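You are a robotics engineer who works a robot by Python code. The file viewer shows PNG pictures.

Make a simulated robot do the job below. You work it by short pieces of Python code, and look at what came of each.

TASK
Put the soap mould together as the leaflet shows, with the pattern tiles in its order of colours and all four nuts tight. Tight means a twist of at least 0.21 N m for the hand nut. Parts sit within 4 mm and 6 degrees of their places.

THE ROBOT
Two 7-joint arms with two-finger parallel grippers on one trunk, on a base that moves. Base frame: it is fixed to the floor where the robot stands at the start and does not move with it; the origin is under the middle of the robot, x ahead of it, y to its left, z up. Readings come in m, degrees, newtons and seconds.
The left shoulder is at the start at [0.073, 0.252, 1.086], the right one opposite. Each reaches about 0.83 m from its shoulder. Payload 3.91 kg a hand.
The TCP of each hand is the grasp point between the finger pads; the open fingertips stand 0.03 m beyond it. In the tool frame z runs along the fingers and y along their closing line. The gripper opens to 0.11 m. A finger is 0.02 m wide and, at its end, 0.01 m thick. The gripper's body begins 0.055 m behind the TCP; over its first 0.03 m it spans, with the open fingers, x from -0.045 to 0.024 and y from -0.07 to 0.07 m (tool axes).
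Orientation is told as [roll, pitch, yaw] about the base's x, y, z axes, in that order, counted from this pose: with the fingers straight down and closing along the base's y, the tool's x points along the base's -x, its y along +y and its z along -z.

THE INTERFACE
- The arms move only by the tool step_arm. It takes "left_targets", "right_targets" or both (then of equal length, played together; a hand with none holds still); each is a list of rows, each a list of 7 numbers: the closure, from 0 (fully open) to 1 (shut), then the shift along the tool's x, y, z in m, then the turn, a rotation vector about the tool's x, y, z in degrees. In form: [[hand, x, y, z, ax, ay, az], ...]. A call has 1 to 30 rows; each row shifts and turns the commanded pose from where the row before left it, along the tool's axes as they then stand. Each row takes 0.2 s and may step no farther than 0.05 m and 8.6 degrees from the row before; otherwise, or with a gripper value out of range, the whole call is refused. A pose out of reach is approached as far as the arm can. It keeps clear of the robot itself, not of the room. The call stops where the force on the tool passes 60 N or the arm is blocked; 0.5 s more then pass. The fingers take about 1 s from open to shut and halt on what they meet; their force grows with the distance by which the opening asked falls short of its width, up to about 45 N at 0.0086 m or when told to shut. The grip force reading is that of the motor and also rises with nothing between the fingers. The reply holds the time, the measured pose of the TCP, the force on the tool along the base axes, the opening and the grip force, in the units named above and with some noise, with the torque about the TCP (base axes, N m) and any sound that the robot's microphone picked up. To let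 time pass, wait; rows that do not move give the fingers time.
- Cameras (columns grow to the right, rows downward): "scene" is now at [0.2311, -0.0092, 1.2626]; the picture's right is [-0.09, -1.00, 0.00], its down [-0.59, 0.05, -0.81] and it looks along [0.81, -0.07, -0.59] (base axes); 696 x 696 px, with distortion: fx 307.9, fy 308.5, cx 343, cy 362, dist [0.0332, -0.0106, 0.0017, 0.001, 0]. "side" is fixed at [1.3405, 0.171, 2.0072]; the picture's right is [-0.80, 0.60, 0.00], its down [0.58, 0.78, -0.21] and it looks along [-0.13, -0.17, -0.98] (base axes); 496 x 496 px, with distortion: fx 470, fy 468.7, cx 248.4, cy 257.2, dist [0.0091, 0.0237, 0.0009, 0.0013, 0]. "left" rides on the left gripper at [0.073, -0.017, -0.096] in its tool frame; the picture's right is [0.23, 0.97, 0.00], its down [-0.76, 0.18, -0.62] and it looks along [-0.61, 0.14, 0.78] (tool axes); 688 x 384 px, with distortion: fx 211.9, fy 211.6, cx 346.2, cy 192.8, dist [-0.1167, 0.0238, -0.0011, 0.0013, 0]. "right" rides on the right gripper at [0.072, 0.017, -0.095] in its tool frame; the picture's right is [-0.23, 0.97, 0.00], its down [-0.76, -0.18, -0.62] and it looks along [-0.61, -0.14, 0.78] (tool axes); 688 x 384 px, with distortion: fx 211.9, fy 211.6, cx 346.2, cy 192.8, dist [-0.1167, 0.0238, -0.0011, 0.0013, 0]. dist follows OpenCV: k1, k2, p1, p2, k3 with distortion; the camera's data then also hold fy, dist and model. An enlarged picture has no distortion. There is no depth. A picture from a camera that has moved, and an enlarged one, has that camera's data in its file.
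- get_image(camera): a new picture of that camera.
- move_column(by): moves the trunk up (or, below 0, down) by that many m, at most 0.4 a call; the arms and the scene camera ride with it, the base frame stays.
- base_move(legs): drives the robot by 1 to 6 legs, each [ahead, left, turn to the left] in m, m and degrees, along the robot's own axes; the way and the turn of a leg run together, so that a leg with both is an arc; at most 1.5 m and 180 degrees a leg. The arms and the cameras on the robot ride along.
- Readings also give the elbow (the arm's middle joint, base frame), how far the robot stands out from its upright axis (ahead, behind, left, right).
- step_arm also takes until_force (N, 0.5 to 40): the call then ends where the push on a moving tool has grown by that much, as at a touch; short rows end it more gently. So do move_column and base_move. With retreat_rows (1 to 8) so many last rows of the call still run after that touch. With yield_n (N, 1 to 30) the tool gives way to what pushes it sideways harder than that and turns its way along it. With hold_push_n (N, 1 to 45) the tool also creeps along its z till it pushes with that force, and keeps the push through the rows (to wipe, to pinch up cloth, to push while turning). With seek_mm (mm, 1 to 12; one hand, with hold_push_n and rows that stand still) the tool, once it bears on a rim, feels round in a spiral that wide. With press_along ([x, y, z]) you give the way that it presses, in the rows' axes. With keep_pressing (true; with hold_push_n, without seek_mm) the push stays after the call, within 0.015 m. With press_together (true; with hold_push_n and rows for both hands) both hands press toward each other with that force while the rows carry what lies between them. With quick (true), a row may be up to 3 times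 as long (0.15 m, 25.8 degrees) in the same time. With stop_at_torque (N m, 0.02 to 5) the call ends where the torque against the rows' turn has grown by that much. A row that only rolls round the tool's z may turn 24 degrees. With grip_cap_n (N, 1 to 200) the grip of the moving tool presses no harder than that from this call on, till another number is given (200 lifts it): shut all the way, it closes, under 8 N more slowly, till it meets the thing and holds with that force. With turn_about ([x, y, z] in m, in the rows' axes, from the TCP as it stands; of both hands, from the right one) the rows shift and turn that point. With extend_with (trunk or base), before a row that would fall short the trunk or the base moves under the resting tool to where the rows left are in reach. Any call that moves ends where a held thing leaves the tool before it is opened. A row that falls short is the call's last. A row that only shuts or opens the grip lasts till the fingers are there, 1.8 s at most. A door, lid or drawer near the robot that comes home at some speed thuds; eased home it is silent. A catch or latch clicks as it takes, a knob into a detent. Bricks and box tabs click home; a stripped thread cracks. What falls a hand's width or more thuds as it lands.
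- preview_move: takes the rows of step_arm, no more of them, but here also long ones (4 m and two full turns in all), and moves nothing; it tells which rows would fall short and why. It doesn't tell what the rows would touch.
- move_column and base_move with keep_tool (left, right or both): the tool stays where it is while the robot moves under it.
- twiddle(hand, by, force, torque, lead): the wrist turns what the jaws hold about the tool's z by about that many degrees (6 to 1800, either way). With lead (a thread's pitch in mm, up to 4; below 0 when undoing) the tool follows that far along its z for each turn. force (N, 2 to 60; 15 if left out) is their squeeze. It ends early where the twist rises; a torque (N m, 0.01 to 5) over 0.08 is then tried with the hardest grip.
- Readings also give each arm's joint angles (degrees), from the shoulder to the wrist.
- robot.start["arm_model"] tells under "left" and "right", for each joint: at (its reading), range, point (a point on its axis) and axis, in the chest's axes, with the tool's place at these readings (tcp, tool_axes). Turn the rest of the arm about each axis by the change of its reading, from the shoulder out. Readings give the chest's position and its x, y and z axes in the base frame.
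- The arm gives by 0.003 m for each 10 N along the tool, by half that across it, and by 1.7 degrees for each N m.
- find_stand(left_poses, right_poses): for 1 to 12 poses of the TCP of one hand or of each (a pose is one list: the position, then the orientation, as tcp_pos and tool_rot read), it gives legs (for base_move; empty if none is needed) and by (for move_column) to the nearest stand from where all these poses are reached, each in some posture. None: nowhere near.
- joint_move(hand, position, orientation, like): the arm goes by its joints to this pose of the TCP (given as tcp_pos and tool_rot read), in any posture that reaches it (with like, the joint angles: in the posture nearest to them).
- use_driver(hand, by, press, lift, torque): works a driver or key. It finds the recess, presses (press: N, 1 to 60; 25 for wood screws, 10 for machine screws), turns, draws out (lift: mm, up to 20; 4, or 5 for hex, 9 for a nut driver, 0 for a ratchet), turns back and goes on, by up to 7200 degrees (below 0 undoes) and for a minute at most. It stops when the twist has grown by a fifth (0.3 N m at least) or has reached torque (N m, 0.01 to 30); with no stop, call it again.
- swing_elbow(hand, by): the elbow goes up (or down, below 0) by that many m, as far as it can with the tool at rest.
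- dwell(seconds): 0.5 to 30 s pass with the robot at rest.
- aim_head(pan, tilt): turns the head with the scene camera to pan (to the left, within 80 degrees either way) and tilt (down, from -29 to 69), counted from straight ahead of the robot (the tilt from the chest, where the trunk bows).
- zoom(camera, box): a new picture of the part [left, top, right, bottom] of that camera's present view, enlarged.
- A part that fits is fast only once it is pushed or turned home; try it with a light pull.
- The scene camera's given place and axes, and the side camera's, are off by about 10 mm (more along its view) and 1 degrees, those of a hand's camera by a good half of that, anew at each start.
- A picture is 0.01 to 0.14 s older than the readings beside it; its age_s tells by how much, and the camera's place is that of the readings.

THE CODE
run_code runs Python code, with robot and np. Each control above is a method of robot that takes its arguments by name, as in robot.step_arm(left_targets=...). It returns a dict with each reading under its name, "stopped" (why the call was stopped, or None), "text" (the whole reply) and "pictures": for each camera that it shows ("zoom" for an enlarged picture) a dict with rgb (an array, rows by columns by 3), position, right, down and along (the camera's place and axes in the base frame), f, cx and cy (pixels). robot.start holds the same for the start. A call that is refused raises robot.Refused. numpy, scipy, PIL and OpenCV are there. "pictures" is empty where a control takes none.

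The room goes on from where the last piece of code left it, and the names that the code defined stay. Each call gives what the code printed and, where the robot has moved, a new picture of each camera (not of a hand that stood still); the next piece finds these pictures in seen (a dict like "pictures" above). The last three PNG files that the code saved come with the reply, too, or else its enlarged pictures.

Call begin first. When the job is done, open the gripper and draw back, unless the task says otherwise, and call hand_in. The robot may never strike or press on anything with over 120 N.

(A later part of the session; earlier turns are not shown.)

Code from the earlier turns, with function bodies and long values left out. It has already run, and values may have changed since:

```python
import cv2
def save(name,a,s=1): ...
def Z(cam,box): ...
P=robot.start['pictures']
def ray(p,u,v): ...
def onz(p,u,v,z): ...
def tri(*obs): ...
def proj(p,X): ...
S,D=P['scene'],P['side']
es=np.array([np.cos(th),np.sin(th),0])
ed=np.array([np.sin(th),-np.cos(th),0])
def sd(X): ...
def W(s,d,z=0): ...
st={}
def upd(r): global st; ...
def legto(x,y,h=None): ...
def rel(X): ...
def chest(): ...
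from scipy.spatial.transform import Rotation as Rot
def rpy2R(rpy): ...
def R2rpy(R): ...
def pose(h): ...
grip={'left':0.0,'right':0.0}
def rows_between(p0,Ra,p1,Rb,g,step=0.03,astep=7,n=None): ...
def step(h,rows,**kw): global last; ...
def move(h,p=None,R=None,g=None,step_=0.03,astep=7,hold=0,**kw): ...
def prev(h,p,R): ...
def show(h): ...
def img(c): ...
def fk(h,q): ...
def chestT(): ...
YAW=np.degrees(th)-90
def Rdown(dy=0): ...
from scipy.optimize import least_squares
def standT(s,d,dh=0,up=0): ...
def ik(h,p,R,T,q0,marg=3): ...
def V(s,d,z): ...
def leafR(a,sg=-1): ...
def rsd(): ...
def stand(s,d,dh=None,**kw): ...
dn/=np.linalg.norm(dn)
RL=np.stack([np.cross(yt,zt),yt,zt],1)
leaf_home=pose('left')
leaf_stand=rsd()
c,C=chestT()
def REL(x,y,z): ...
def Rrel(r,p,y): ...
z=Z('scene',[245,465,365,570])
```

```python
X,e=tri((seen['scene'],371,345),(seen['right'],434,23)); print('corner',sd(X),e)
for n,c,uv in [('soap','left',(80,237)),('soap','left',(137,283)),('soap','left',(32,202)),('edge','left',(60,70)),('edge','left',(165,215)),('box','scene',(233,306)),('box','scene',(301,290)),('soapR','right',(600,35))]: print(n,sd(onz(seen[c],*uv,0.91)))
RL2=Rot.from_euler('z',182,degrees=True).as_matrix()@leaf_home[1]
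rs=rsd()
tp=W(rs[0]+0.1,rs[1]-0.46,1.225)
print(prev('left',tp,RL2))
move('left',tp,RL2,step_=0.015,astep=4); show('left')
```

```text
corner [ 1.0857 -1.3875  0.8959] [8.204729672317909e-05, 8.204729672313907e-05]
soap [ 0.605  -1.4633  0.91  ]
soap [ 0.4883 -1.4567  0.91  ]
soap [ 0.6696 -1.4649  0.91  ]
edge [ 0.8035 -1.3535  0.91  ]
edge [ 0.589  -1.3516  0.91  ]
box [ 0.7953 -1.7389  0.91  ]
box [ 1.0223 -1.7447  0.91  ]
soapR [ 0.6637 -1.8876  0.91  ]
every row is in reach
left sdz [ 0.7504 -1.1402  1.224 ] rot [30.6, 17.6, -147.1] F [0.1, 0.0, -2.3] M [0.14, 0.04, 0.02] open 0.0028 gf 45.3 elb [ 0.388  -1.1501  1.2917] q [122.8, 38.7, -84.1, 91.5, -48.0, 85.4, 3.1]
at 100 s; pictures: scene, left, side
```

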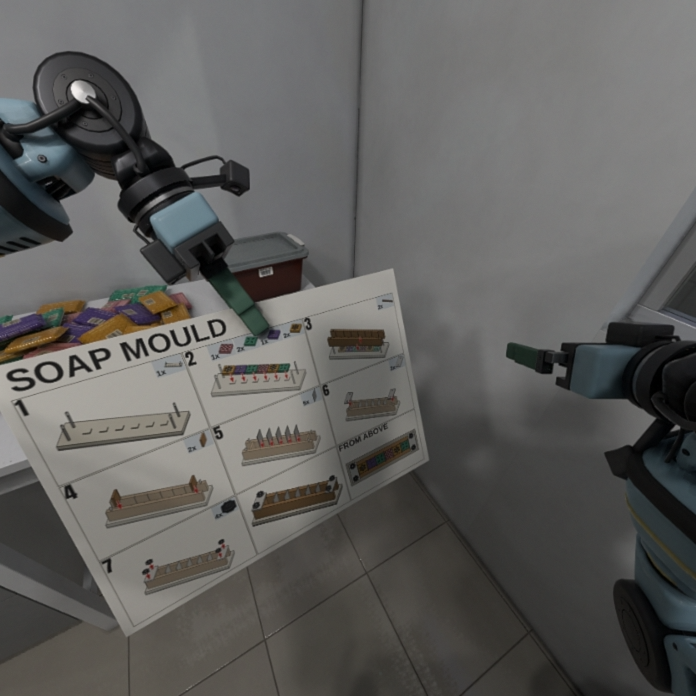

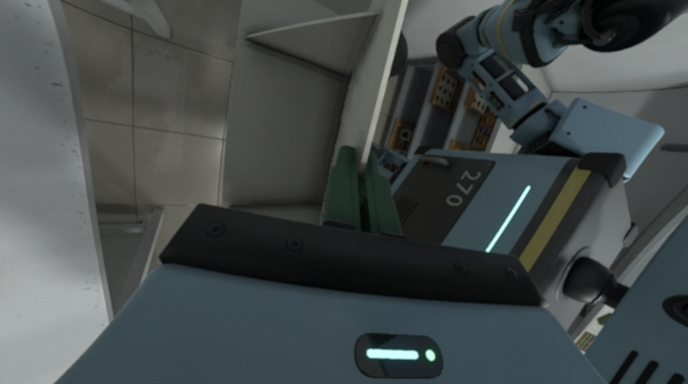

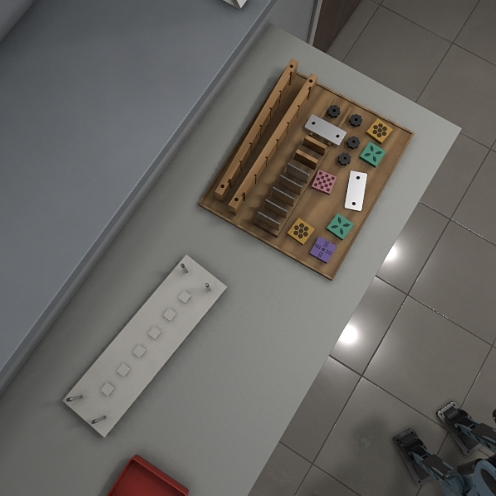

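```python
move('left',pose('left')[0]+V(0.035,0,0.015),RL2)
stand(0.795,-0.9); show('left'); show('right')
upd(robot.aim_head(pan=20,tilt=35))
```

```text
stand [  0.7887  -0.9065 153.3595] None t 2.4
left sdz [ 0.9303 -1.3617  1.2404] rot [30.7, 17.8, -146.8] F [0.6, -1.0, -2.4] M [0.15, 0.03, 0.03] open 0.0028 gf 45.0 elb [ 0.5713 -1.3725  1.3096] q [125.0, 32.7, -85.3, 85.1, -46.8, 85.2, 3.4]
right sdz [ 1.2456 -1.1847  1.1618] rot [-0.3, -61.4, 82.9] F [0.9, -0.4, 0.4] M [-0.01, 0.03, 0.0] open 0.1101 gf 0.0 elb [ 1.219  -0.9428  0.9611] q [48.8, 20.0, -1.7, 143.9, -162.5, 111.3, -161.8]
at 104 s; pictures: scene, right, left, side
```

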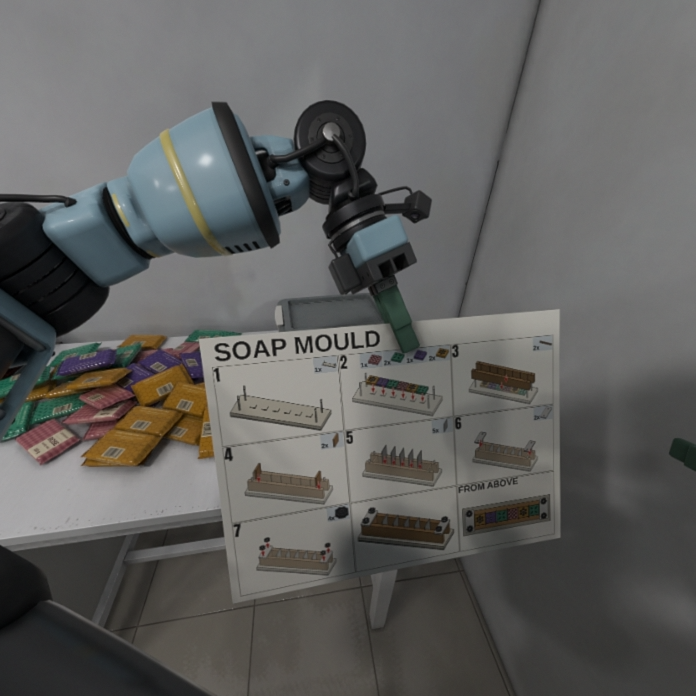

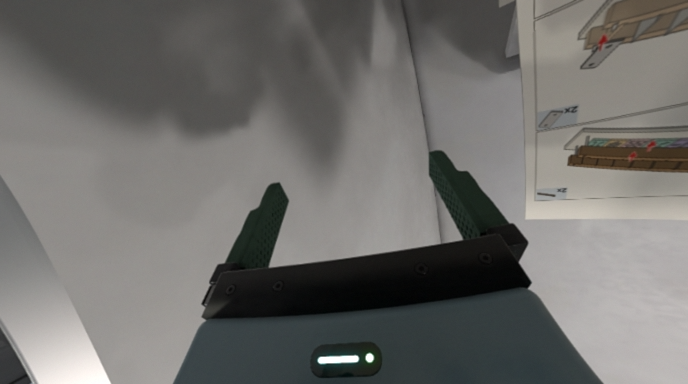

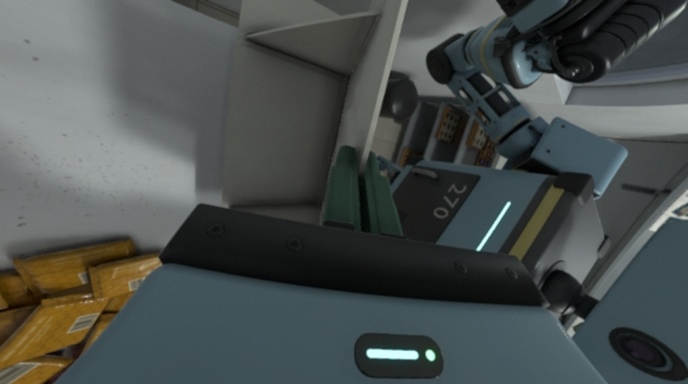

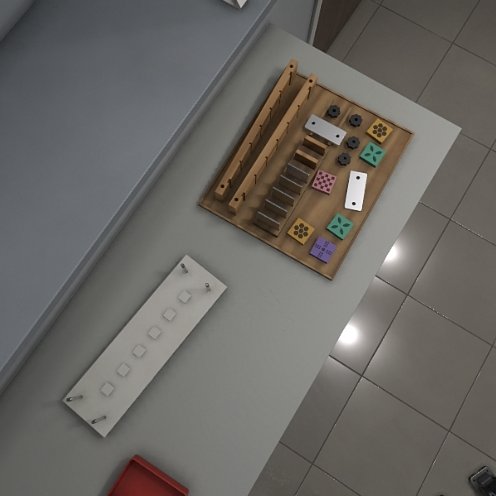

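```python
for uv in [(132,239),(14,259),(0,273)]: print(sd(onz(seen['left'],*uv,0.91)),sd(onz(seen['left'],*uv,0.9)))
stand(0.79,-1.035); show('left')
move('left',W(0.93,-1.535,1.21),RL2,step_=0.01); show('left')
```

```text
[ 0.702  -1.5329  0.91  ] [ 0.6959 -1.5352  0.9   ]
[ 0.6802 -1.6485  0.91  ] [ 0.6735 -1.6535  0.9   ]
[ 0.6599 -1.6578  0.91  ] [ 0.6528 -1.6631  0.9   ]
stand [  0.7913  -1.0281 152.9595] None t 1.7
left sdz [ 0.9328 -1.4884  1.239 ] rot [30.9, 17.7, -146.7] F [-0.1, 0.7, -2.7] M [0.11, 0.04, 0.03] open 0.0028 gf 44.3 elb [ 0.5763 -1.5007  1.3077] q [125.0, 32.7, -85.3, 85.1, -46.8, 85.2, 3.3]
left sdz [ 0.9319 -1.5323  1.2096] rot [30.8, 17.7, -146.7] F [-0.5, 0.3, -3.5] M [0.16, 0.02, 0.0] open 0.0028 gf 45.4 elb [ 0.5825 -1.5041  1.2921] q [121.4, 31.9, -86.1, 77.4, -49.0, 87.6, -4.2]
at 108 s; pictures: scene, right, left, side
```

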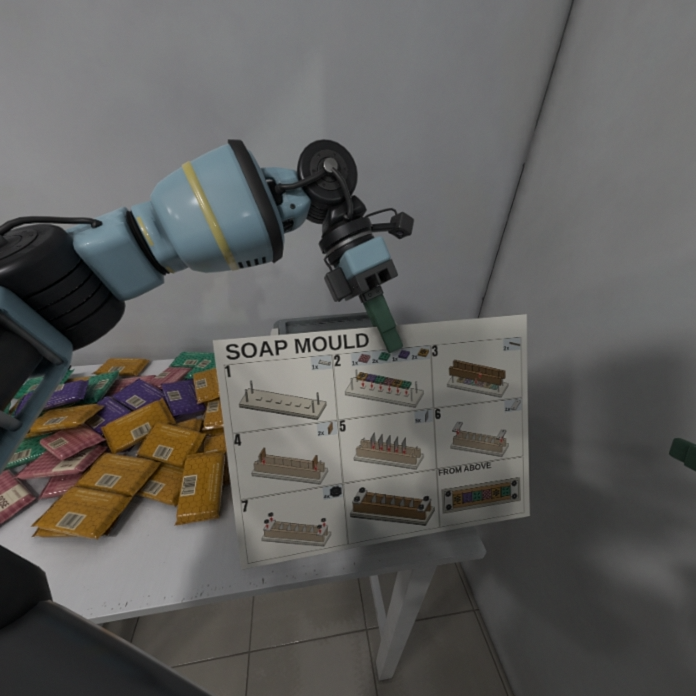

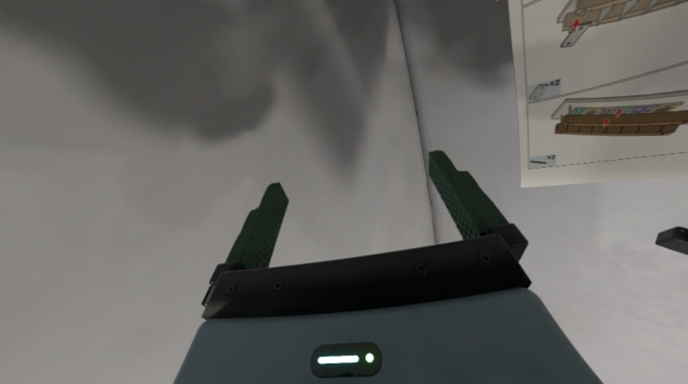

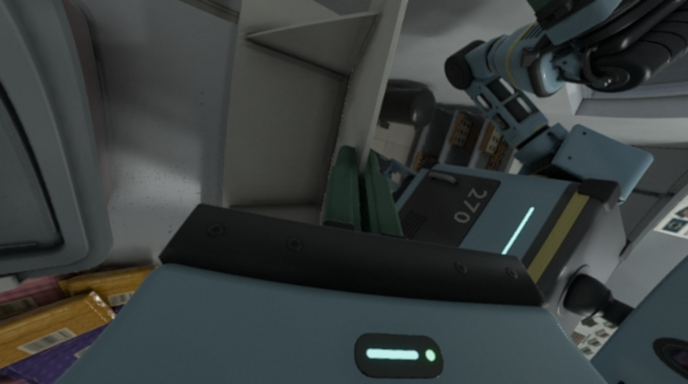

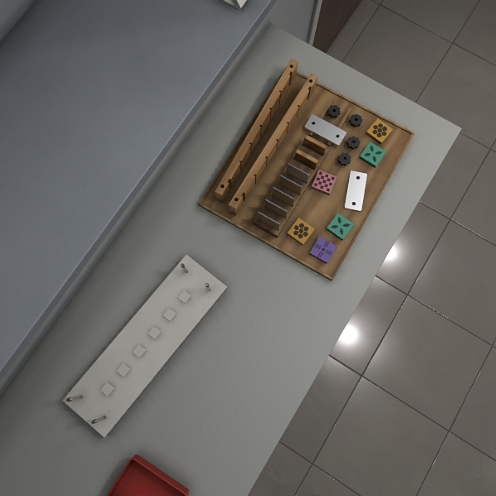

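```python
move('left',W(0.945,-1.54,1.195),RL2,step_=0.01)
move('left',W(0.945,-1.54,1.15),RL2,step_=0.0015,until_force=3); show('left')
upd(robot.dwell(seconds=0.6)); print(st.get('left_mean force')); show('left')
```

```text
STOP: stopped in row 22 (left hand): the force on the tool changed by as much as was asked; the commanded pose now lies on the row's line, as far along as the tool got
left sdz [ 0.9454 -1.5404  1.1638] rot [30.6, 17.8, -147.0] F [-0.7, 0.5, -2.3] M [0.13, 0.04, 0.0] open 0.0028 gf 45.3 elb [ 0.591  -1.5085  1.2625] q [117.0, 30.4, -87.3, 76.3, -52.0, 84.2, -6.8]
[-0.01, -0.12, -2.62]
left sdz [ 0.9455 -1.5406  1.1639] rot [30.6, 17.8, -147.0] F [-1.0, -0.1, -2.0] M [0.13, 0.08, 0.01] open 0.0028 gf 45.0 elb [ 0.5941 -1.5094  1.2671] q [117.0, 30.4, -87.3, 76.3, -52.0, 84.2, -6.8]
at 114 s; pictures: scene, left, side
```

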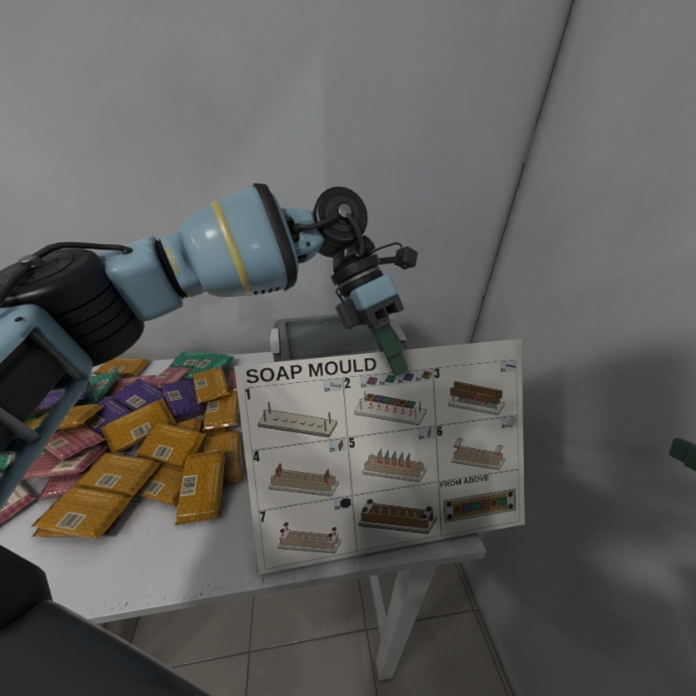

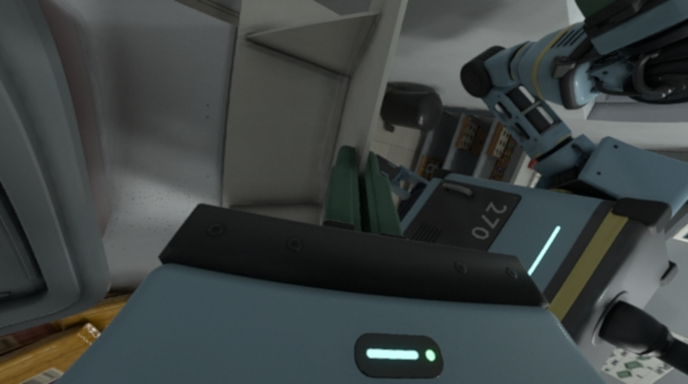

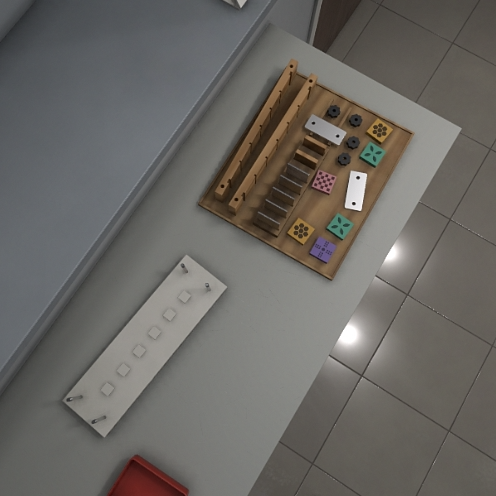

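```python
def nudge(h,v,hold=3,g=None,rot=(0,0,0),**kw):
    p,R=pose(h); g=grip[h] if g is None else g
    return step(h,[[g]+[float(x) for x in R.T@np.array(v,float)]+[float(x) for x in R.T@np.array(rot,float)]]+[[g,0,0,0,0,0,0]]*hold,**kw)
def mf(h): return np.array(st.get(h+'_mean force',st[h+'_contact_force']))
for i in range(8):
    nudge('left',[0,0,-0.001]); print(sd(st['left_tcp_pos']),mf('left'),st['left_moment'])
    if mf('left')[2]>-0.5: break
```

```text
[ 0.9454 -1.5415  1.1634] [-0.35  0.53 -1.64] [0.09, 0.0, -0.03]
[ 0.9454 -1.5415  1.1634] [-0.43  0.9  -0.87] [0.08, 0.01, 0.02]
[ 0.9449 -1.5406  1.1639] [-0.46  1.38  2.04] [-0.05, -0.04, 0.0]
at 117 s; pictures: scene, side
```

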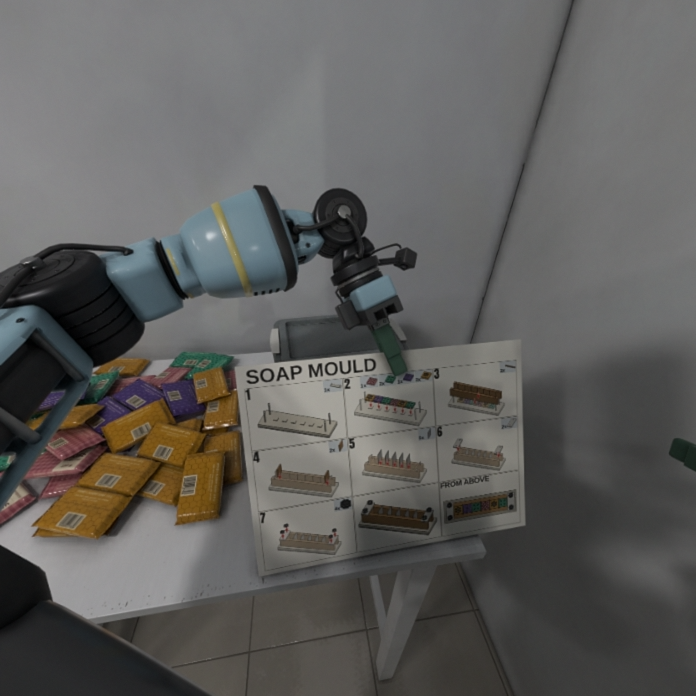

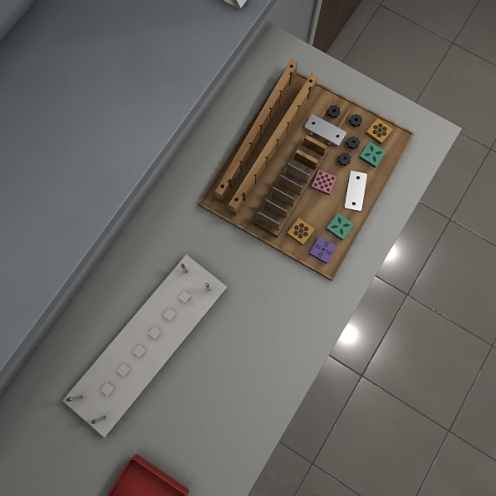

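```python
leaf_park=pose('left'); leaf_park_stand=rsd()
step('left',[[0.93,0,0,0,0,0,0]]*3+[[0.85,0,0,0,0,0,0]]*3); show('left')
step('left',[[0.6,0,0,0,0,0,0]]*3); show('left')
```

```text
left sdz [ 0.9449 -1.5408  1.1638] rot [31.0, 17.6, -146.7] F [0.7, 0.0, -0.1] M [0.01, 0.0, -0.01] open 0.0164 gf 0.1 elb [ 0.5911 -1.5099  1.2664] q [116.7, 30.4, -87.2, 76.0, -51.9, 84.3, -6.9]
left sdz [ 0.9449 -1.5408  1.1638] rot [31.0, 17.6, -146.7] F [0.6, 0.0, -1.2] M [0.02, -0.02, 0.0] open 0.0443 gf 0.1 elb [ 0.5911 -1.5099  1.2664] q [116.7, 30.4, -87.2, 76.0, -51.9, 84.3, -6.9]
at 121 s; pictures: scene, left, side
```

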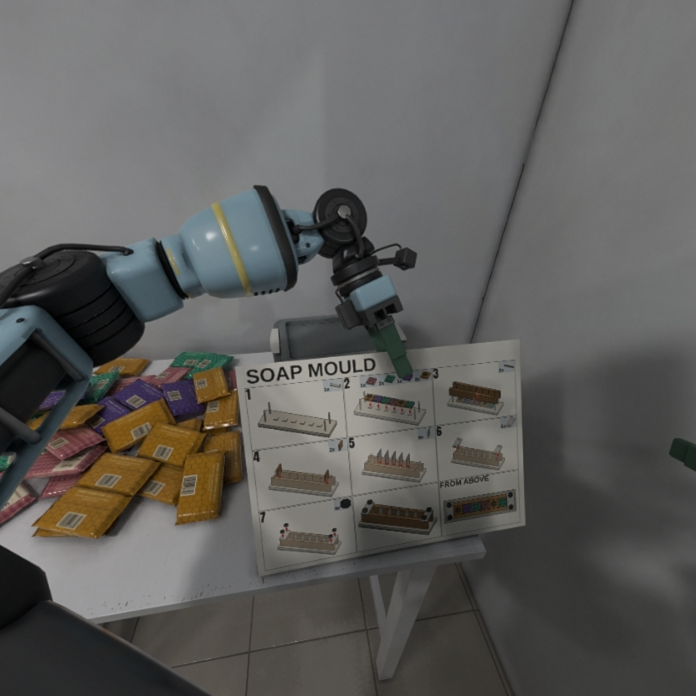

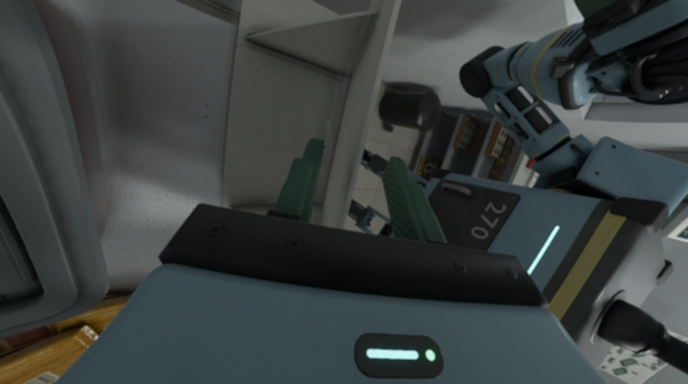

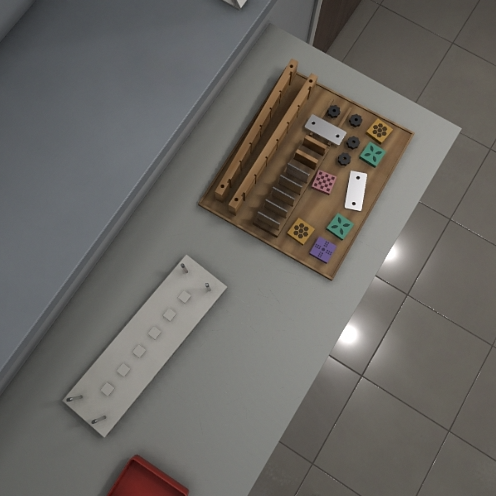

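```python
dn2=Rot.from_euler('z',182,degrees=True).as_matrix()@dn
leaf_park_img=seen['left']
move('left',leaf_park[0]-0.07*dn2,leaf_park[1],step_=0.015)
move('left',pose('left')[0]+V(0,0.03,0.03)); show('left')
move('left',pose('left')[0]+V(-0.04,0.09,0.0)); show('left')
stand(0.66,-0.66)
chk=img('scene'); save('a.png',chk['rgb'])
upd(robot.aim_head(pan=0,tilt=45))
upd(robot.base_move(legs=[[0,0,105]])); upd(robot.base_move(legs=[[0,0,float((0-rsd()[2])%360)]])); print(rsd(),st['stopped'])
print('leaf_home',leaf_home,leaf_stand,'park',leaf_park,leaf_park_stand)
```

```text
left sdz [ 0.9428 -1.5433  1.2545] rot [31.0, 17.8, -146.6] F [0.7, 0.1, -0.2] M [0.0, 0.04, 0.01] open 0.0443 gf 0.1 elb [ 0.607  -1.497   1.3063] q [124.1, 26.9, -83.4, 67.6, -48.4, 93.9, -4.6]
left sdz [ 0.9022 -1.453   1.2548] rot [30.6, 18.0, -146.6] F [-0.1, 0.2, 0.0] M [-0.02, 0.02, 0.01] open 0.0443 gf 0.1 elb [ 0.542  -1.4966  1.3097] q [125.4, 38.3, -82.0, 95.5, -46.4, 84.3, 9.5]
stand [  0.6665  -0.6646 152.8595] None t 3.0
[ 0.6676 -0.6691 -0.0405] None
leaf_home (array([1.3689, 0.1316, 1.1235]), array([[-0.8136, -0.3134, -0.4898],
       [-0.4946,  0.8158,  0.2997],
       [ 0.3057,  0.4861, -0.8187]])) [ 0.6455 -0.2983 -0.5405] park (array([0.9059, 1.7939, 1.1639]), array([[ 0.7967,  0.3404,  0.4994],
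       [ 0.5233, -0.8019, -0.2882],
       [ 0.3024,  0.4909, -0.817 ]])) [  0.7913  -1.0284 152.9595]
at 137 s; pictures: scene, right, left, side, a.png
```

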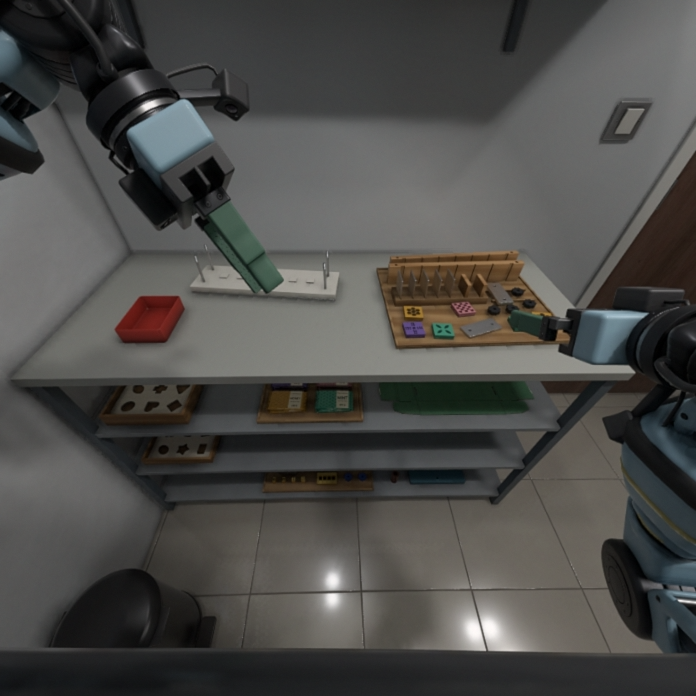

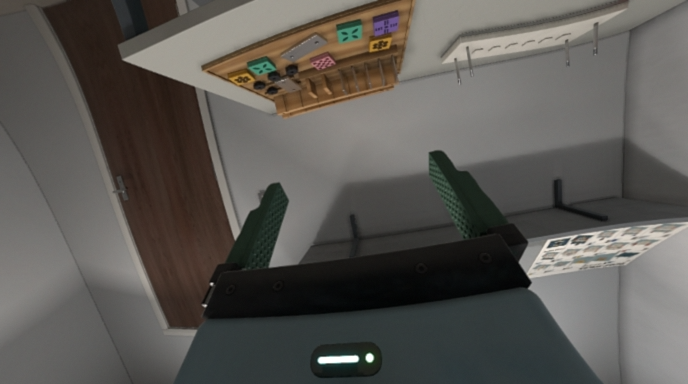

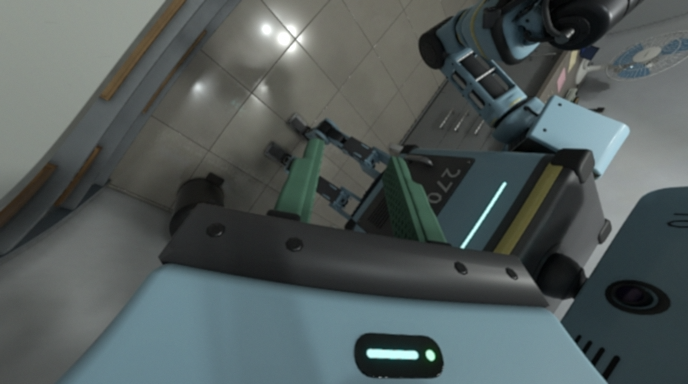

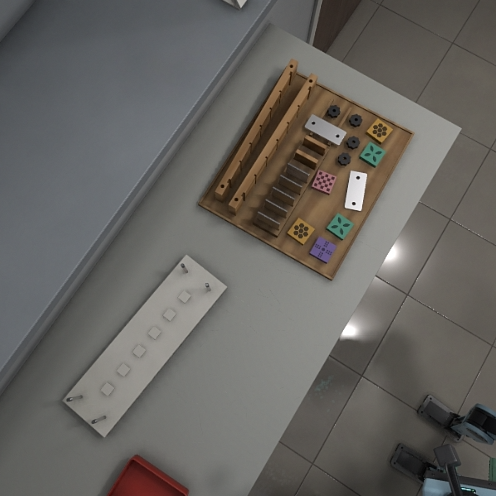

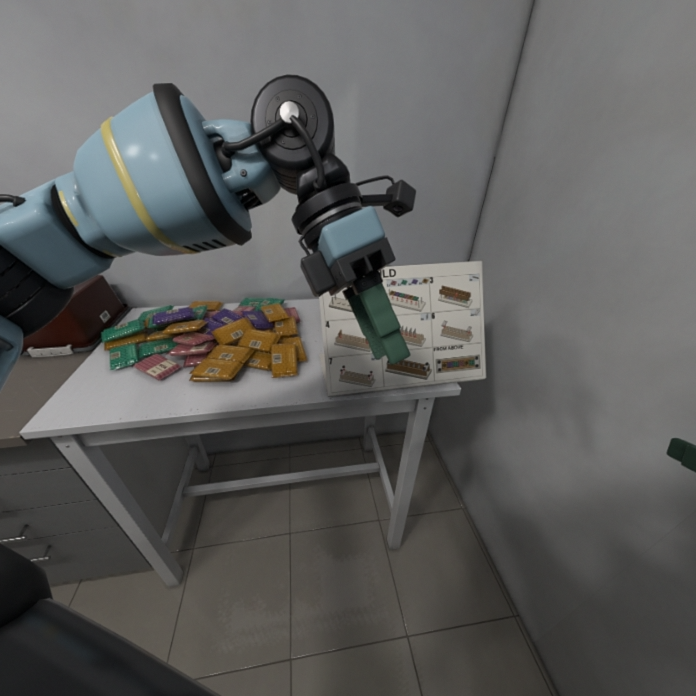

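```python
move('left',REL(0.42,0.2,1.13),Rrel(0,0,110),g=0.0); show('left')
upd(robot.move_column(by=-0.04)); chest()
upd(robot.base_move(legs=[[0,0,-40]]))
stand(0.42,-0.315,-40); show('left')
upd(robot.aim_head(pan=40,tilt=42))
move('left',W(0.33,0.2,1.05),Rdown(90)); show('left')
```

```text
left sdz [ 0.871  -0.2502  1.1297] rot [0.0, 0.0, 39.4] F [0.2, -0.6, 0.4] M [-0.02, 0.03, 0.0] open 0.1104 gf 0.1 elb [ 1.1424 -0.3931  1.2877] q [125.7, 47.7, -93.5, 115.0, -74.3, 93.9, -2.6]
chest [ 0.0414 -0.0041  1.1779] bow 23.36579938891483 [-0.431, 0.083] [0.496, 0.28, 0.544, 0.476] None [0.4194 0.2004 1.0906] [ 0.4705 -0.2846  1.0725]
stand [  0.4218  -0.3218 -40.5405] None t 3.0
left sdz [0.3074 0.1302 1.0907] rot [-0.1, 0.2, -0.6] F [-0.4, 0.1, 0.3] M [0.01, 0.02, 0.02] open 0.1104 gf 0.0 elb [0.5792 0.2169 1.1626] q [109.0, 45.4, -64.2, 118.5, -81.6, 111.2, 4.0]
left sdz [0.3296 0.1984 1.0471] rot [0.2, -0.1, 19.5] F [0.2, 0.2, 0.7] M [-0.04, 0.01, 0.0] open 0.1104 gf 0.1 elb [0.6283 0.217  1.1673] q [110.0, 54.3, -73.9, 112.7, -86.4, 103.1, 8.7]
at 148 s; pictures: scene, right, left, side
```

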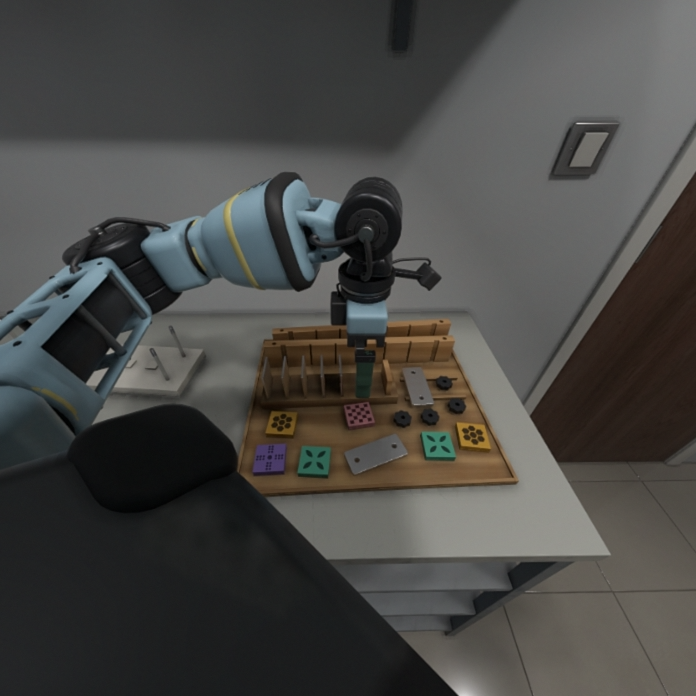

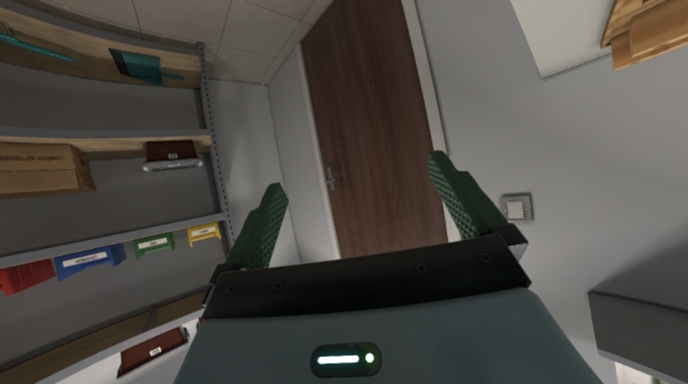

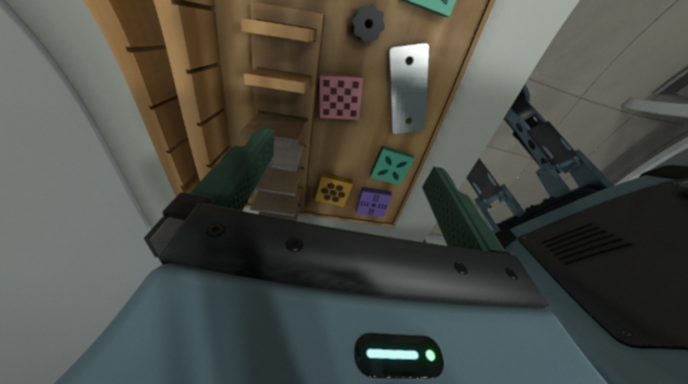

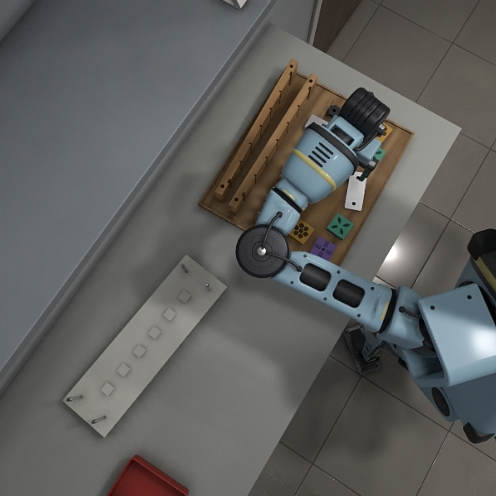

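```python
CAL={'left':(np.zeros(3),np.zeros(3),1.0),'right':(np.zeros(3),np.zeros(3),1.0),'scene':(np.zeros(3),np.zeros(3),1.0),'side':(np.zeros(3),np.zeros(3),1.0)}
def corr(p,cal):
    t,rv,k=cal; C=np.stack([p['right'],p['down'],p['along']],1); U,_,Vt=np.linalg.svd(C); C=U@Vt
    C2=C@Rot.from_rotvec(rv).as_matrix(); q=dict(p)
    q['position']=np.array(p['position'])+C@t; q['right'],q['down'],q['along']=C2.T; q['f']=p['f']*k
    if 'fy' in p: q['fy']=p['fy']*k
    q['raw']=p.get('raw',p); return q
def cimg(c): return corr(img(c),CAL[c])
# nominal mounts
MNT={}
for h in ['left','right']:
    p=P[h]; C=np.stack([p['right'],p['down'],p['along']],1); Rt=rpy2R(robot.start[h+'_tool_rot'])
    MNT[h]=(Rt.T@(p['position']-np.array(robot.start[h+'_tcp_pos'])),Rt.T@C); print(MNT[h])
INTR={c:{k:v for k,v in P[c].items() if k in('f','fy','cx','cy','dist')} for c in P}
SIZE={c:P[c]['rgb'].shape[1::-1] for c in P}
def camnow(c):
    if c in MNT:
        pp,R=pose(c); t,C=MNT[c]; C=R@C
        return corr(dict(INTR[c],position=pp+R@t,right=C[:,0],down=C[:,1],along=C[:,2]),CAL[c])
    if c=='side': return corr(D,CAL[c])
    return cimg(c)
def zoom_at(c,X,rad,cam=None):
    cam=cam or camnow(c); X=np.array(X,float)
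    pts=np.array([X+rad*np.array(v) for v in [(1,0,0),(-1,0,0),(0,1,0),(0,-1,0),(.7,.7,0),(-.7,.7,0),(.7,-.7,0),(-.7,-.7,0)]]) if X.ndim==1 else X
    uv=proj(cam,pts); lo=uv.min(0); hi=uv.max(0); Wd,H=SIZE[c]
    cen=(lo+hi)/2; w=max(hi[0]-lo[0],(hi[1]-lo[1])*Wd/H,Wd/6); hh=w*H/Wd
    if w>Wd*0.98: w=Wd*0.98; hh=w*H/Wd
    cen=np.clip(cen,[w/2,hh/2],[Wd-w/2,H-hh/2])
    return corr(Z(c,[float(cen[0]-w/2),float(cen[1]-hh/2),float(cen[0]+w/2),float(cen[1]+hh/2)]),CAL[c])
def ortho(p,X,half,res=0.0002,ax=None):
    # picture of the level plane through X; columns run along -ax (right as seen from the aisle), rows toward the aisle
    ax=es if ax is None else ax; ay=np.array([ax[1],-ax[0],0]); hx,hy=(half,half) if np.isscalar(half) else half
    nx,ny=int(round(2*hx/res))+1,int(round(2*hy/res))+1
    f=lambda u,v: np.array(X)-np.multiply.outer(np.asarray(u)*res-hx,ax)-np.multiply.outer(np.asarray(v)*res-hy,ay)
    U,Vv=np.meshgrid(np.arange(nx),np.arange(ny)); uv=proj(p,f(U.ravel(),Vv.ravel())).astype(np.float32)
    im=cv2.remap(p['rgb'],uv[:,0].reshape(ny,nx),uv[:,1].reshape(ny,nx),cv2.INTER_CUBIC)
    return im,f
pink0=onz(seen['left'],340,96,0.878); print(sd(pink0))
zp=zoom_at('left',pink0,0.04); print({k:v for k,v in zp['raw'].items() if k!='rgb'})
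im,f=ortho(zp,pink0,0.045,0.00015); save('a.png',im); save('b.png',zp['rgb'])
```

```text
(array([ 0.0721, -0.0167, -0.0964]), array([[ 0.2262, -0.7624, -0.6063],
       [ 0.9741,  0.176 ,  0.1421],
       [-0.0017, -0.6227,  0.7824]]))
(array([ 0.0717,  0.018 , -0.0953]), array([[-0.2275, -0.7614, -0.607 ],
       [ 0.9737, -0.1783, -0.1413],
       [-0.0007, -0.6232,  0.782 ]]))
[0.3224 0.2071 0.878 ]
{'position': array([ 0.8463, -0.0898,  1.1444]), 'right': array([-0.5386,  0.8425,  0.0017]), 'down': array([0.6594, 0.4202, 0.6233]), 'along': array([ 0.5246,  0.3368, -0.7819]), 'f': 1109.8, 'cx': 378.0, 'cy': 726.8, 'age_s': 0.054}
at 148 s; pictures: a.png, b.png
```

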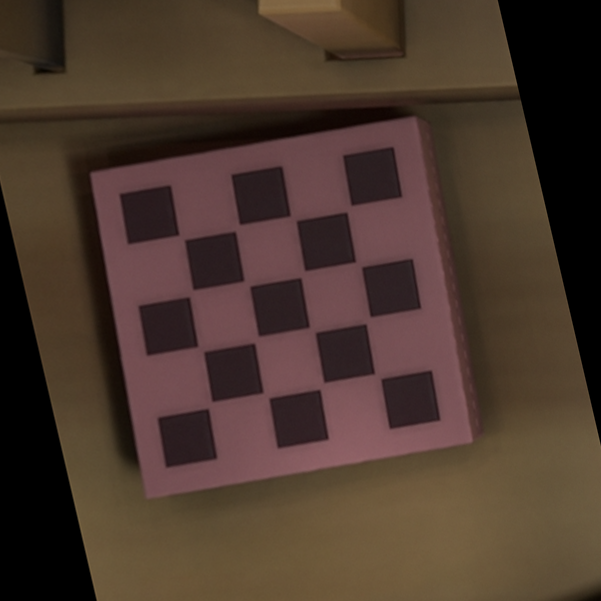

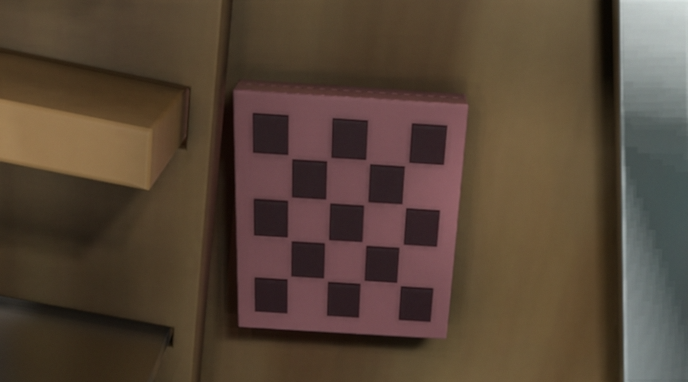

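```python
from scipy import ndimage as ndi
def checker(zp,cen):
    res=0.00015; im,f=ortho(zp,cen,0.05,res); a=im.astype(float)
    g=a.sum(2); pinkm=(a[...,0]>a[...,1]*1.25)&(a[...,2]>a[...,1]*0.93)&(g>130)
    lab,n=ndi.label(pinkm)
    if n==0: return None
    big=lab==(np.argmax(ndi.sum(pinkm,lab,range(1,n+1)))+1)
    fill=ndi.binary_fill_holes(ndi.binary_closing(big,iterations=3)); core=ndi.binary_erosion(fill,iterations=8)
    if core.sum()<1000: return None
    hi=np.percentile(g[core],80); lo=np.percentile(g[core],10)
    dark=ndi.binary_opening(core&(g<(hi+lo)/2),iterations=3); lab,n=ndi.label(dark)
    ar=ndi.sum(dark,lab,range(1,n+1)); ok=[i+1 for i in range(n) if 0.6*2500<ar[i]<1.5*2500]
    if len(ok)!=13: return None
    c=np.array(ndi.center_of_mass(dark,lab,ok))[:,::-1]
    an=np.radians(9.5); Rm=np.array([[np.cos(an),-np.sin(an)],[np.sin(an),np.cos(an)]]); e=(c-c.mean(0))@Rm.T; e/=np.abs(e).max()/2; ij=np.round(e).astype(int)
    o=np.lexsort((ij[:,0],ij[:,1]))
    return proj(zp,f(c[o,0],c[o,1])),ij[o]
pinkc=f(283,306); print(sd(pinkc))
def Rt(yaw,tx=0,ty=0): return Rdown(yaw)@Rot.from_euler('xy',[tx,ty],degrees=True).as_matrix()
obsL=[]
def calshot(h,store):
    zp=zoom_at(h,pinkc,0.045); r=checker(zp,pinkc)
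    print(sd(st[h+'_tcp_pos']),np.round(st[h+'_tool_rot']),'ok' if r is not None else 'miss',st[h+'_joint angles'])
    if r is not None: store.append((dict(zp['raw'],rgb=None),r[0],r[1],pose(h),rsd()))
plan=[(90,0,0,0.12,0,0),(60,0,0,0.13,0.0,0),(30,0,0,0.13,0.01,0),(0,0,0,0.13,-0.02,0),(-25,0,0,0.13,0.0,0),(20,12,0,0.17,0,0),(50,0,15,0.14,0,0),(80,-15,0,0.14,0,0),(90,0,-15,0.14,0,0),(120,0,0,0.12,0,0),(150,0,0,0.13,0.02,0),(180,0,0,0.13,-0.02,0),(200,0,0,0.13,0,0),(160,15,0,0.16,0,0),(130,0,15,0.2,0,0),(90,0,0,0.2,-0.08,0.0),(90,0,0,0.13,-0.04,0.07),(90,0,0,0.13,-0.04,-0.06),(90,0,0,0.105,0.06,0)]
for yw,tx,ty,hh,ox,oy in plan:
    R=Rt(yw,tx,ty); p=pinkc-R[:,2]*hh+R[:,0]*ox+R[:,1]*oy
    p[2]=max(p[2],0.995)
    t=prev('left',p,R)
    if 'every row' not in t: print('skip',yw,t[:80]); continue
    move('left',p,R,hold=3); calshot('left',obsL)
```

```text
[0.325  0.2062 0.878 ]
[0.3252 0.2086 0.9994] [-0. -0. 19.] ok [104.9, 54.2, -76.2, 111.6, -92.2, 98.4, 6.7]
[0.3259 0.2056 1.0086] [  0.   0. -10.] ok [106.1, 54.4, -76.4, 111.7, -90.8, 98.7, -22.6]
[0.3188 0.1983 1.0088] [ -0.  -0. -41.] ok [105.6, 53.2, -75.9, 112.7, -91.5, 99.0, -51.3]
[0.3267 0.2257 1.0062] [  0.   0. -70.] ok [106.7, 54.4, -77.2, 108.1, -91.0, 98.4, -86.5]
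[0.3239 0.2059 1.0091] [  0.  -0. -96.] miss [106.3, 54.1, -76.6, 111.9, -91.2, 98.8, -107.6]
[0.3576 0.1953 1.0422] [-12.   0. -50.] ok [108.2, 66.1, -72.4, 124.4, -90.2, 91.3, -62.0]
[0.353  0.2281 1.0147] [ -0.  15. -20.] ok [103.2, 65.1, -72.0, 110.0, -80.6, 88.6, -44.9]
[0.3178 0.2412 1.0131] [15. -0. 10.] miss [108.2, 50.3, -78.2, 92.4, -78.2, 102.7, -15.7]
[0.2902 0.2065 1.0138] [ -0. -15.  20.] ok [119.5, 40.4, -94.5, 98.0, -83.6, 104.0, 7.9]
[0.3259 0.2061 0.9983] [ 0.  0. 49.] ok [116.2, 55.3, -91.0, 112.1, -87.9, 90.6, 36.5]
[0.3145 0.223  1.0071] [ 0.  0. 80.] miss [119.2, 53.3, -92.1, 107.2, -86.1, 91.1, 64.4]
[0.3264 0.1866 1.0072] [  0.  -0. 109.] miss [119.2, 55.0, -92.6, 115.2, -85.8, 90.5, 100.4]
[0.3236 0.2064 1.0093] [  0.  -0. 130.] ok [118.8, 54.8, -92.1, 111.6, -86.0, 90.9, 117.2]
[0.2877 0.1926 1.0324] [-15.   0.  90.] miss [125.8, 39.2, -98.7, 102.6, -82.8, 102.4, 82.5]
[0.3624 0.1722 1.0689] [ 0. 15. 60.] ok [127.9, 66.6, -89.3, 130.7, -88.6, 88.1, 54.5]
[0.4043 0.2068 1.0797] [ 0.  0. 20.] ok [126.5, 67.8, -87.1, 118.7, -78.3, 100.8, 2.3]
[0.3676 0.1366 1.0068] [ 0. -0. 20.] ok [121.9, 61.1, -94.4, 129.5, -84.9, 89.8, 18.5]
[0.3633 0.2664 1.01  ] [ 0.  0. 20.] ok [119.6, 60.7, -93.0, 105.2, -86.4, 91.6, -5.4]
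[0.2669 0.2059 0.9954] [-0.  0. 20.] ok [117.9, 44.9, -93.4, 102.8, -87.0, 89.2, 8.1]
at 180 s; pictures: scene, left, side, 193_zoom.png, 196_zoom.png, 199_zoom.png
```

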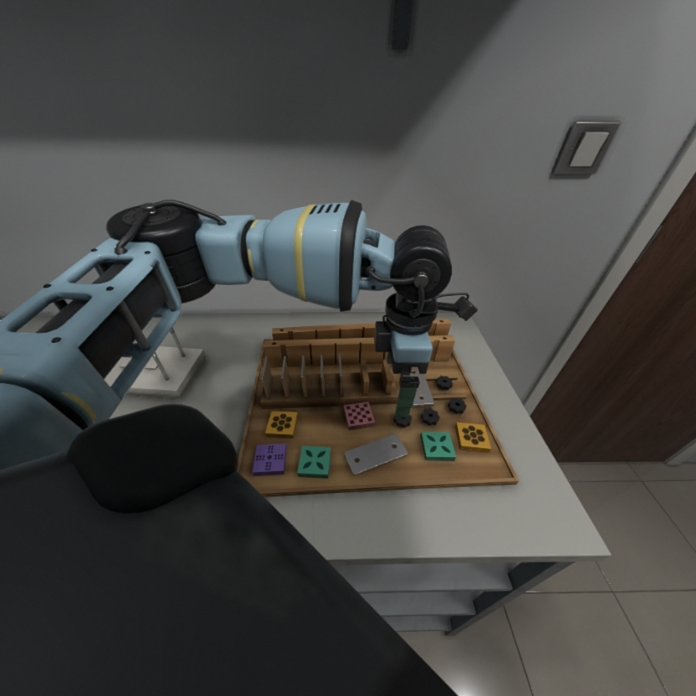

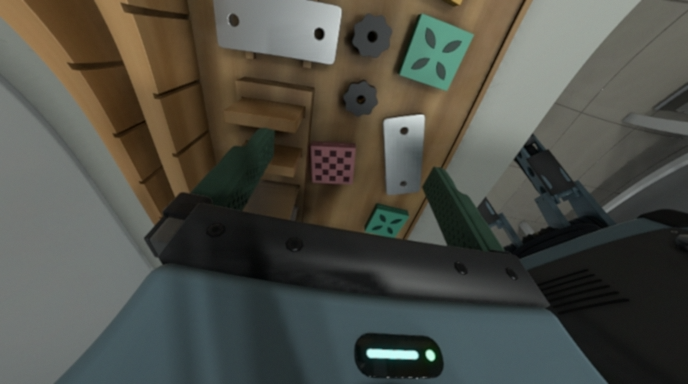

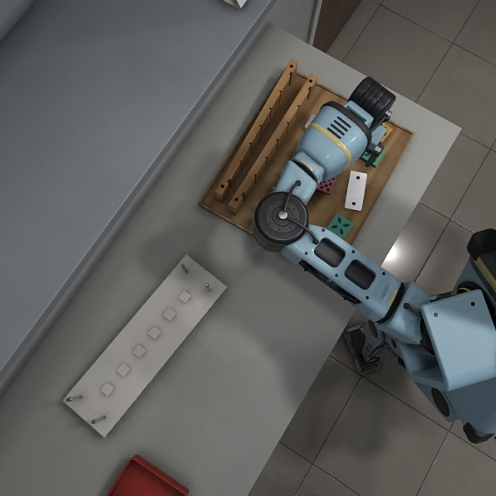

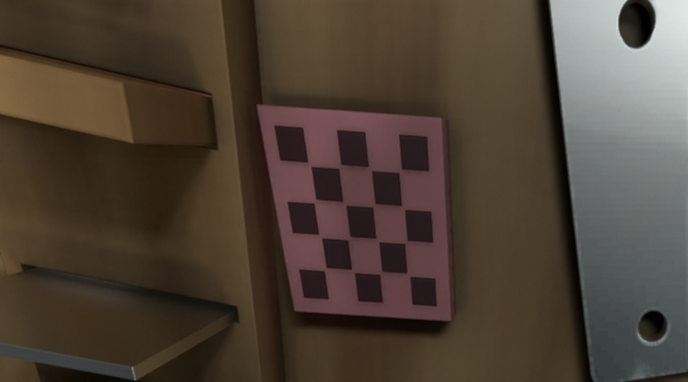

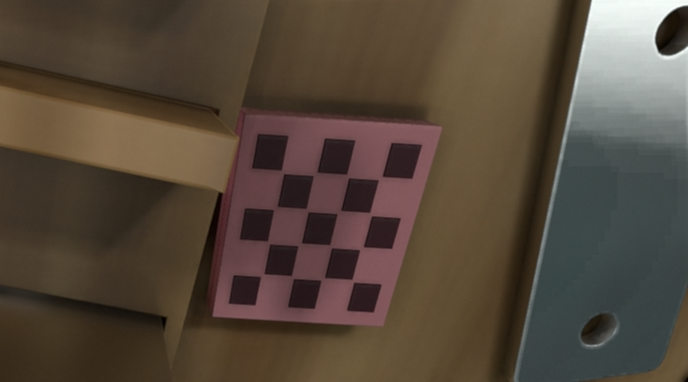

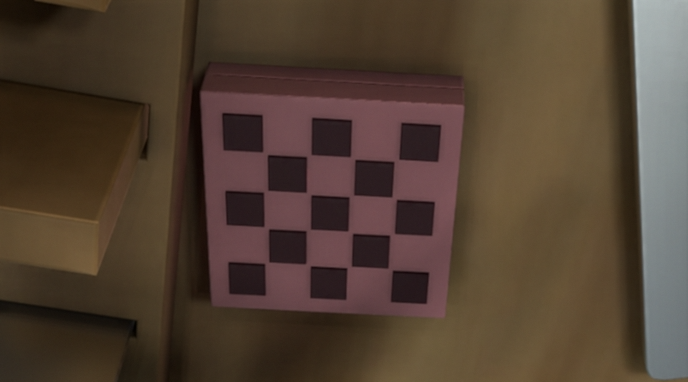

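```python
def solvecal(obs,usef=False,verbose=True):
    def pts(x,ij):
        a=x[9]; u=-(np.cos(a)*es-np.sin(a)*ed); v=-(np.sin(a)*es+np.cos(a)*ed)
        return x[6:9]+np.outer(ij[:,0],u)*x[10]+np.outer(ij[:,1],v)*x[10]
    def res(x,split=False):
        out=[]
        for p,uv,ij,*_ in obs:
            q=corr(p,(x[:3],x[3:6],x[11] if usef else 1.0)); X=pts(x,ij)
            out.append((proj(q,X)-uv)/q['f']*np.linalg.norm(X.mean(0)-q['position'])*1000)
        return out if split else np.r_[np.concatenate(out).ravel(),(x[11]-1)*10]
    x0=np.r_[np.zeros(6),pinkc,np.radians(9.5),0.0085,1.0]
    r=least_squares(res,x0,x_scale=np.r_[np.ones(9)*1e-3,1e-2,1e-4,1e-2]); x=r.x
    print('t',x[:3]*1000,'r',np.degrees(x[3:6]),'tile',sd(x[6:9]),np.degrees(x[9]),'pitch',x[10],'f',x[11],'rms mm',np.sqrt(np.mean(r.fun**2)))
    if verbose:
        for o in res(x,True): print(o.mean(0).round(2),o.std(0).round(2),end=' | ')
        print()
    return x
xL=solvecal(obsL); xL2=solvecal(obsL,True)
for p,uv,ij,(pp,R),_ in obsL[:14]:
    C=np.stack([p['right'],p['down'],p['along']],1); print(R.T@(p['position']-pp),np.degrees(Rot.from_matrix(MNT['left'][1].T@R.T@C).as_rotvec()).round(2),p['age_s'])
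```

```text
t [-5.7744  1.9515 -3.4307] r [-0.2719  0.1429 -1.1069] tile [0.3267 0.2134 0.8811] 10.830284645431433 pitch 0.008529511529850374 f 1.0 rms mm 0.5230797135714382
[-1.07 -0.23] [0.06 0.02] | [-0.38 -0.41] [0.06 0.05] | [-0.02  0.5 ] [0.02 0.03] | [ 0.18 -0.33] [0.04 0.05] | [ 0.71 -0.64] [0.02 0.04] | [-0.   -0.34] [0.02 0.09] | [ 0.37 -0.66] [0.06 0.06] | [0.83 0.37] [0.07 0.09] | [0.42 0.6 ] [0.01 0.04] | [-0.3  -0.74] [0.06 0.09] | [-0.17  0.93] [0.02 0.04] | [-0.58  0.36] [0.14 0.13] | [0.59 0.11] [0.06 0.03] | [-0.53  0.26] [0.05 0.09] | 
t [-5.5183  0.4779  1.3151] r [-0.8546  0.0673 -1.102 ] tile [0.3268 0.2134 0.8815] 10.788379729267835 pitch 0.008543006223756798 f 0.9674826139909265 rms mm 0.4948299784752381
[-1.07 -0.15] [0.09 0.03] | [-0.32 -0.33] [0.13 0.08] | [0.04 0.5 ] [0.08 0.09] | [ 0.2  -0.29] [0.09 0.03] | [ 0.73 -0.53] [0.12 0.07] | [ 0.11 -0.35] [0.07 0.09] | [ 0.36 -0.46] [0.04 0.06] | [0.81 0.44] [0.12 0.08] | [0.35 0.62] [0.05 0.03] | [-0.21 -0.55] [0.05 0.07] | [-0.21  0.86] [0.05 0.26] | [-0.72  0.08] [0.31 0.42] | [0.34 0.13] [0.18 0.11] | [-0.28 -0.1 ] [0.18 0.21] | 
[ 0.0731 -0.0145 -0.0961] [ 0.02 -0.18 -0.16] 0.054
[ 0.073  -0.0166 -0.0963] [-0.06 -0.14 -0.17] 0.054
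[ 0.074  -0.0159 -0.0939] [-0.01 -0.03 -0.02] 0.053
[ 0.0732 -0.0174 -0.0974] [-0.08 -0.03 -0.12] 0.053
[ 0.0734 -0.0164 -0.0964] [-0.06 -0.17 -0.21] 0.052
[ 0.0729 -0.0156 -0.0962] [-0.17  0.04 -0.11] 0.052
[ 0.0715 -0.0171 -0.0937] [-0.04 -0.06 -0.18] 0.051
[ 0.0722 -0.0178 -0.0957] [ 0.14  0.04 -0.06] 0.05
[ 0.0718 -0.0173 -0.0938] [-0.02 -0.12 -0.02] 0.049
[ 0.0725 -0.0161 -0.096 ] [-0.01 -0.1  -0.04] 0.048
[ 0.0722 -0.0167 -0.0957] [-0.   -0.09 -0.05] 0.048
[ 0.0728 -0.0158 -0.0939] [ 0.01 -0.06 -0.06] 0.047
[ 0.0728 -0.0153 -0.0949] [-0.06 -0.08 -0.15] 0.047
[ 0.0743 -0.0162 -0.0955] [-0.13  0.06 -0.19] 0.03
at 180 s; pictures: none, as the robot has not moved
```

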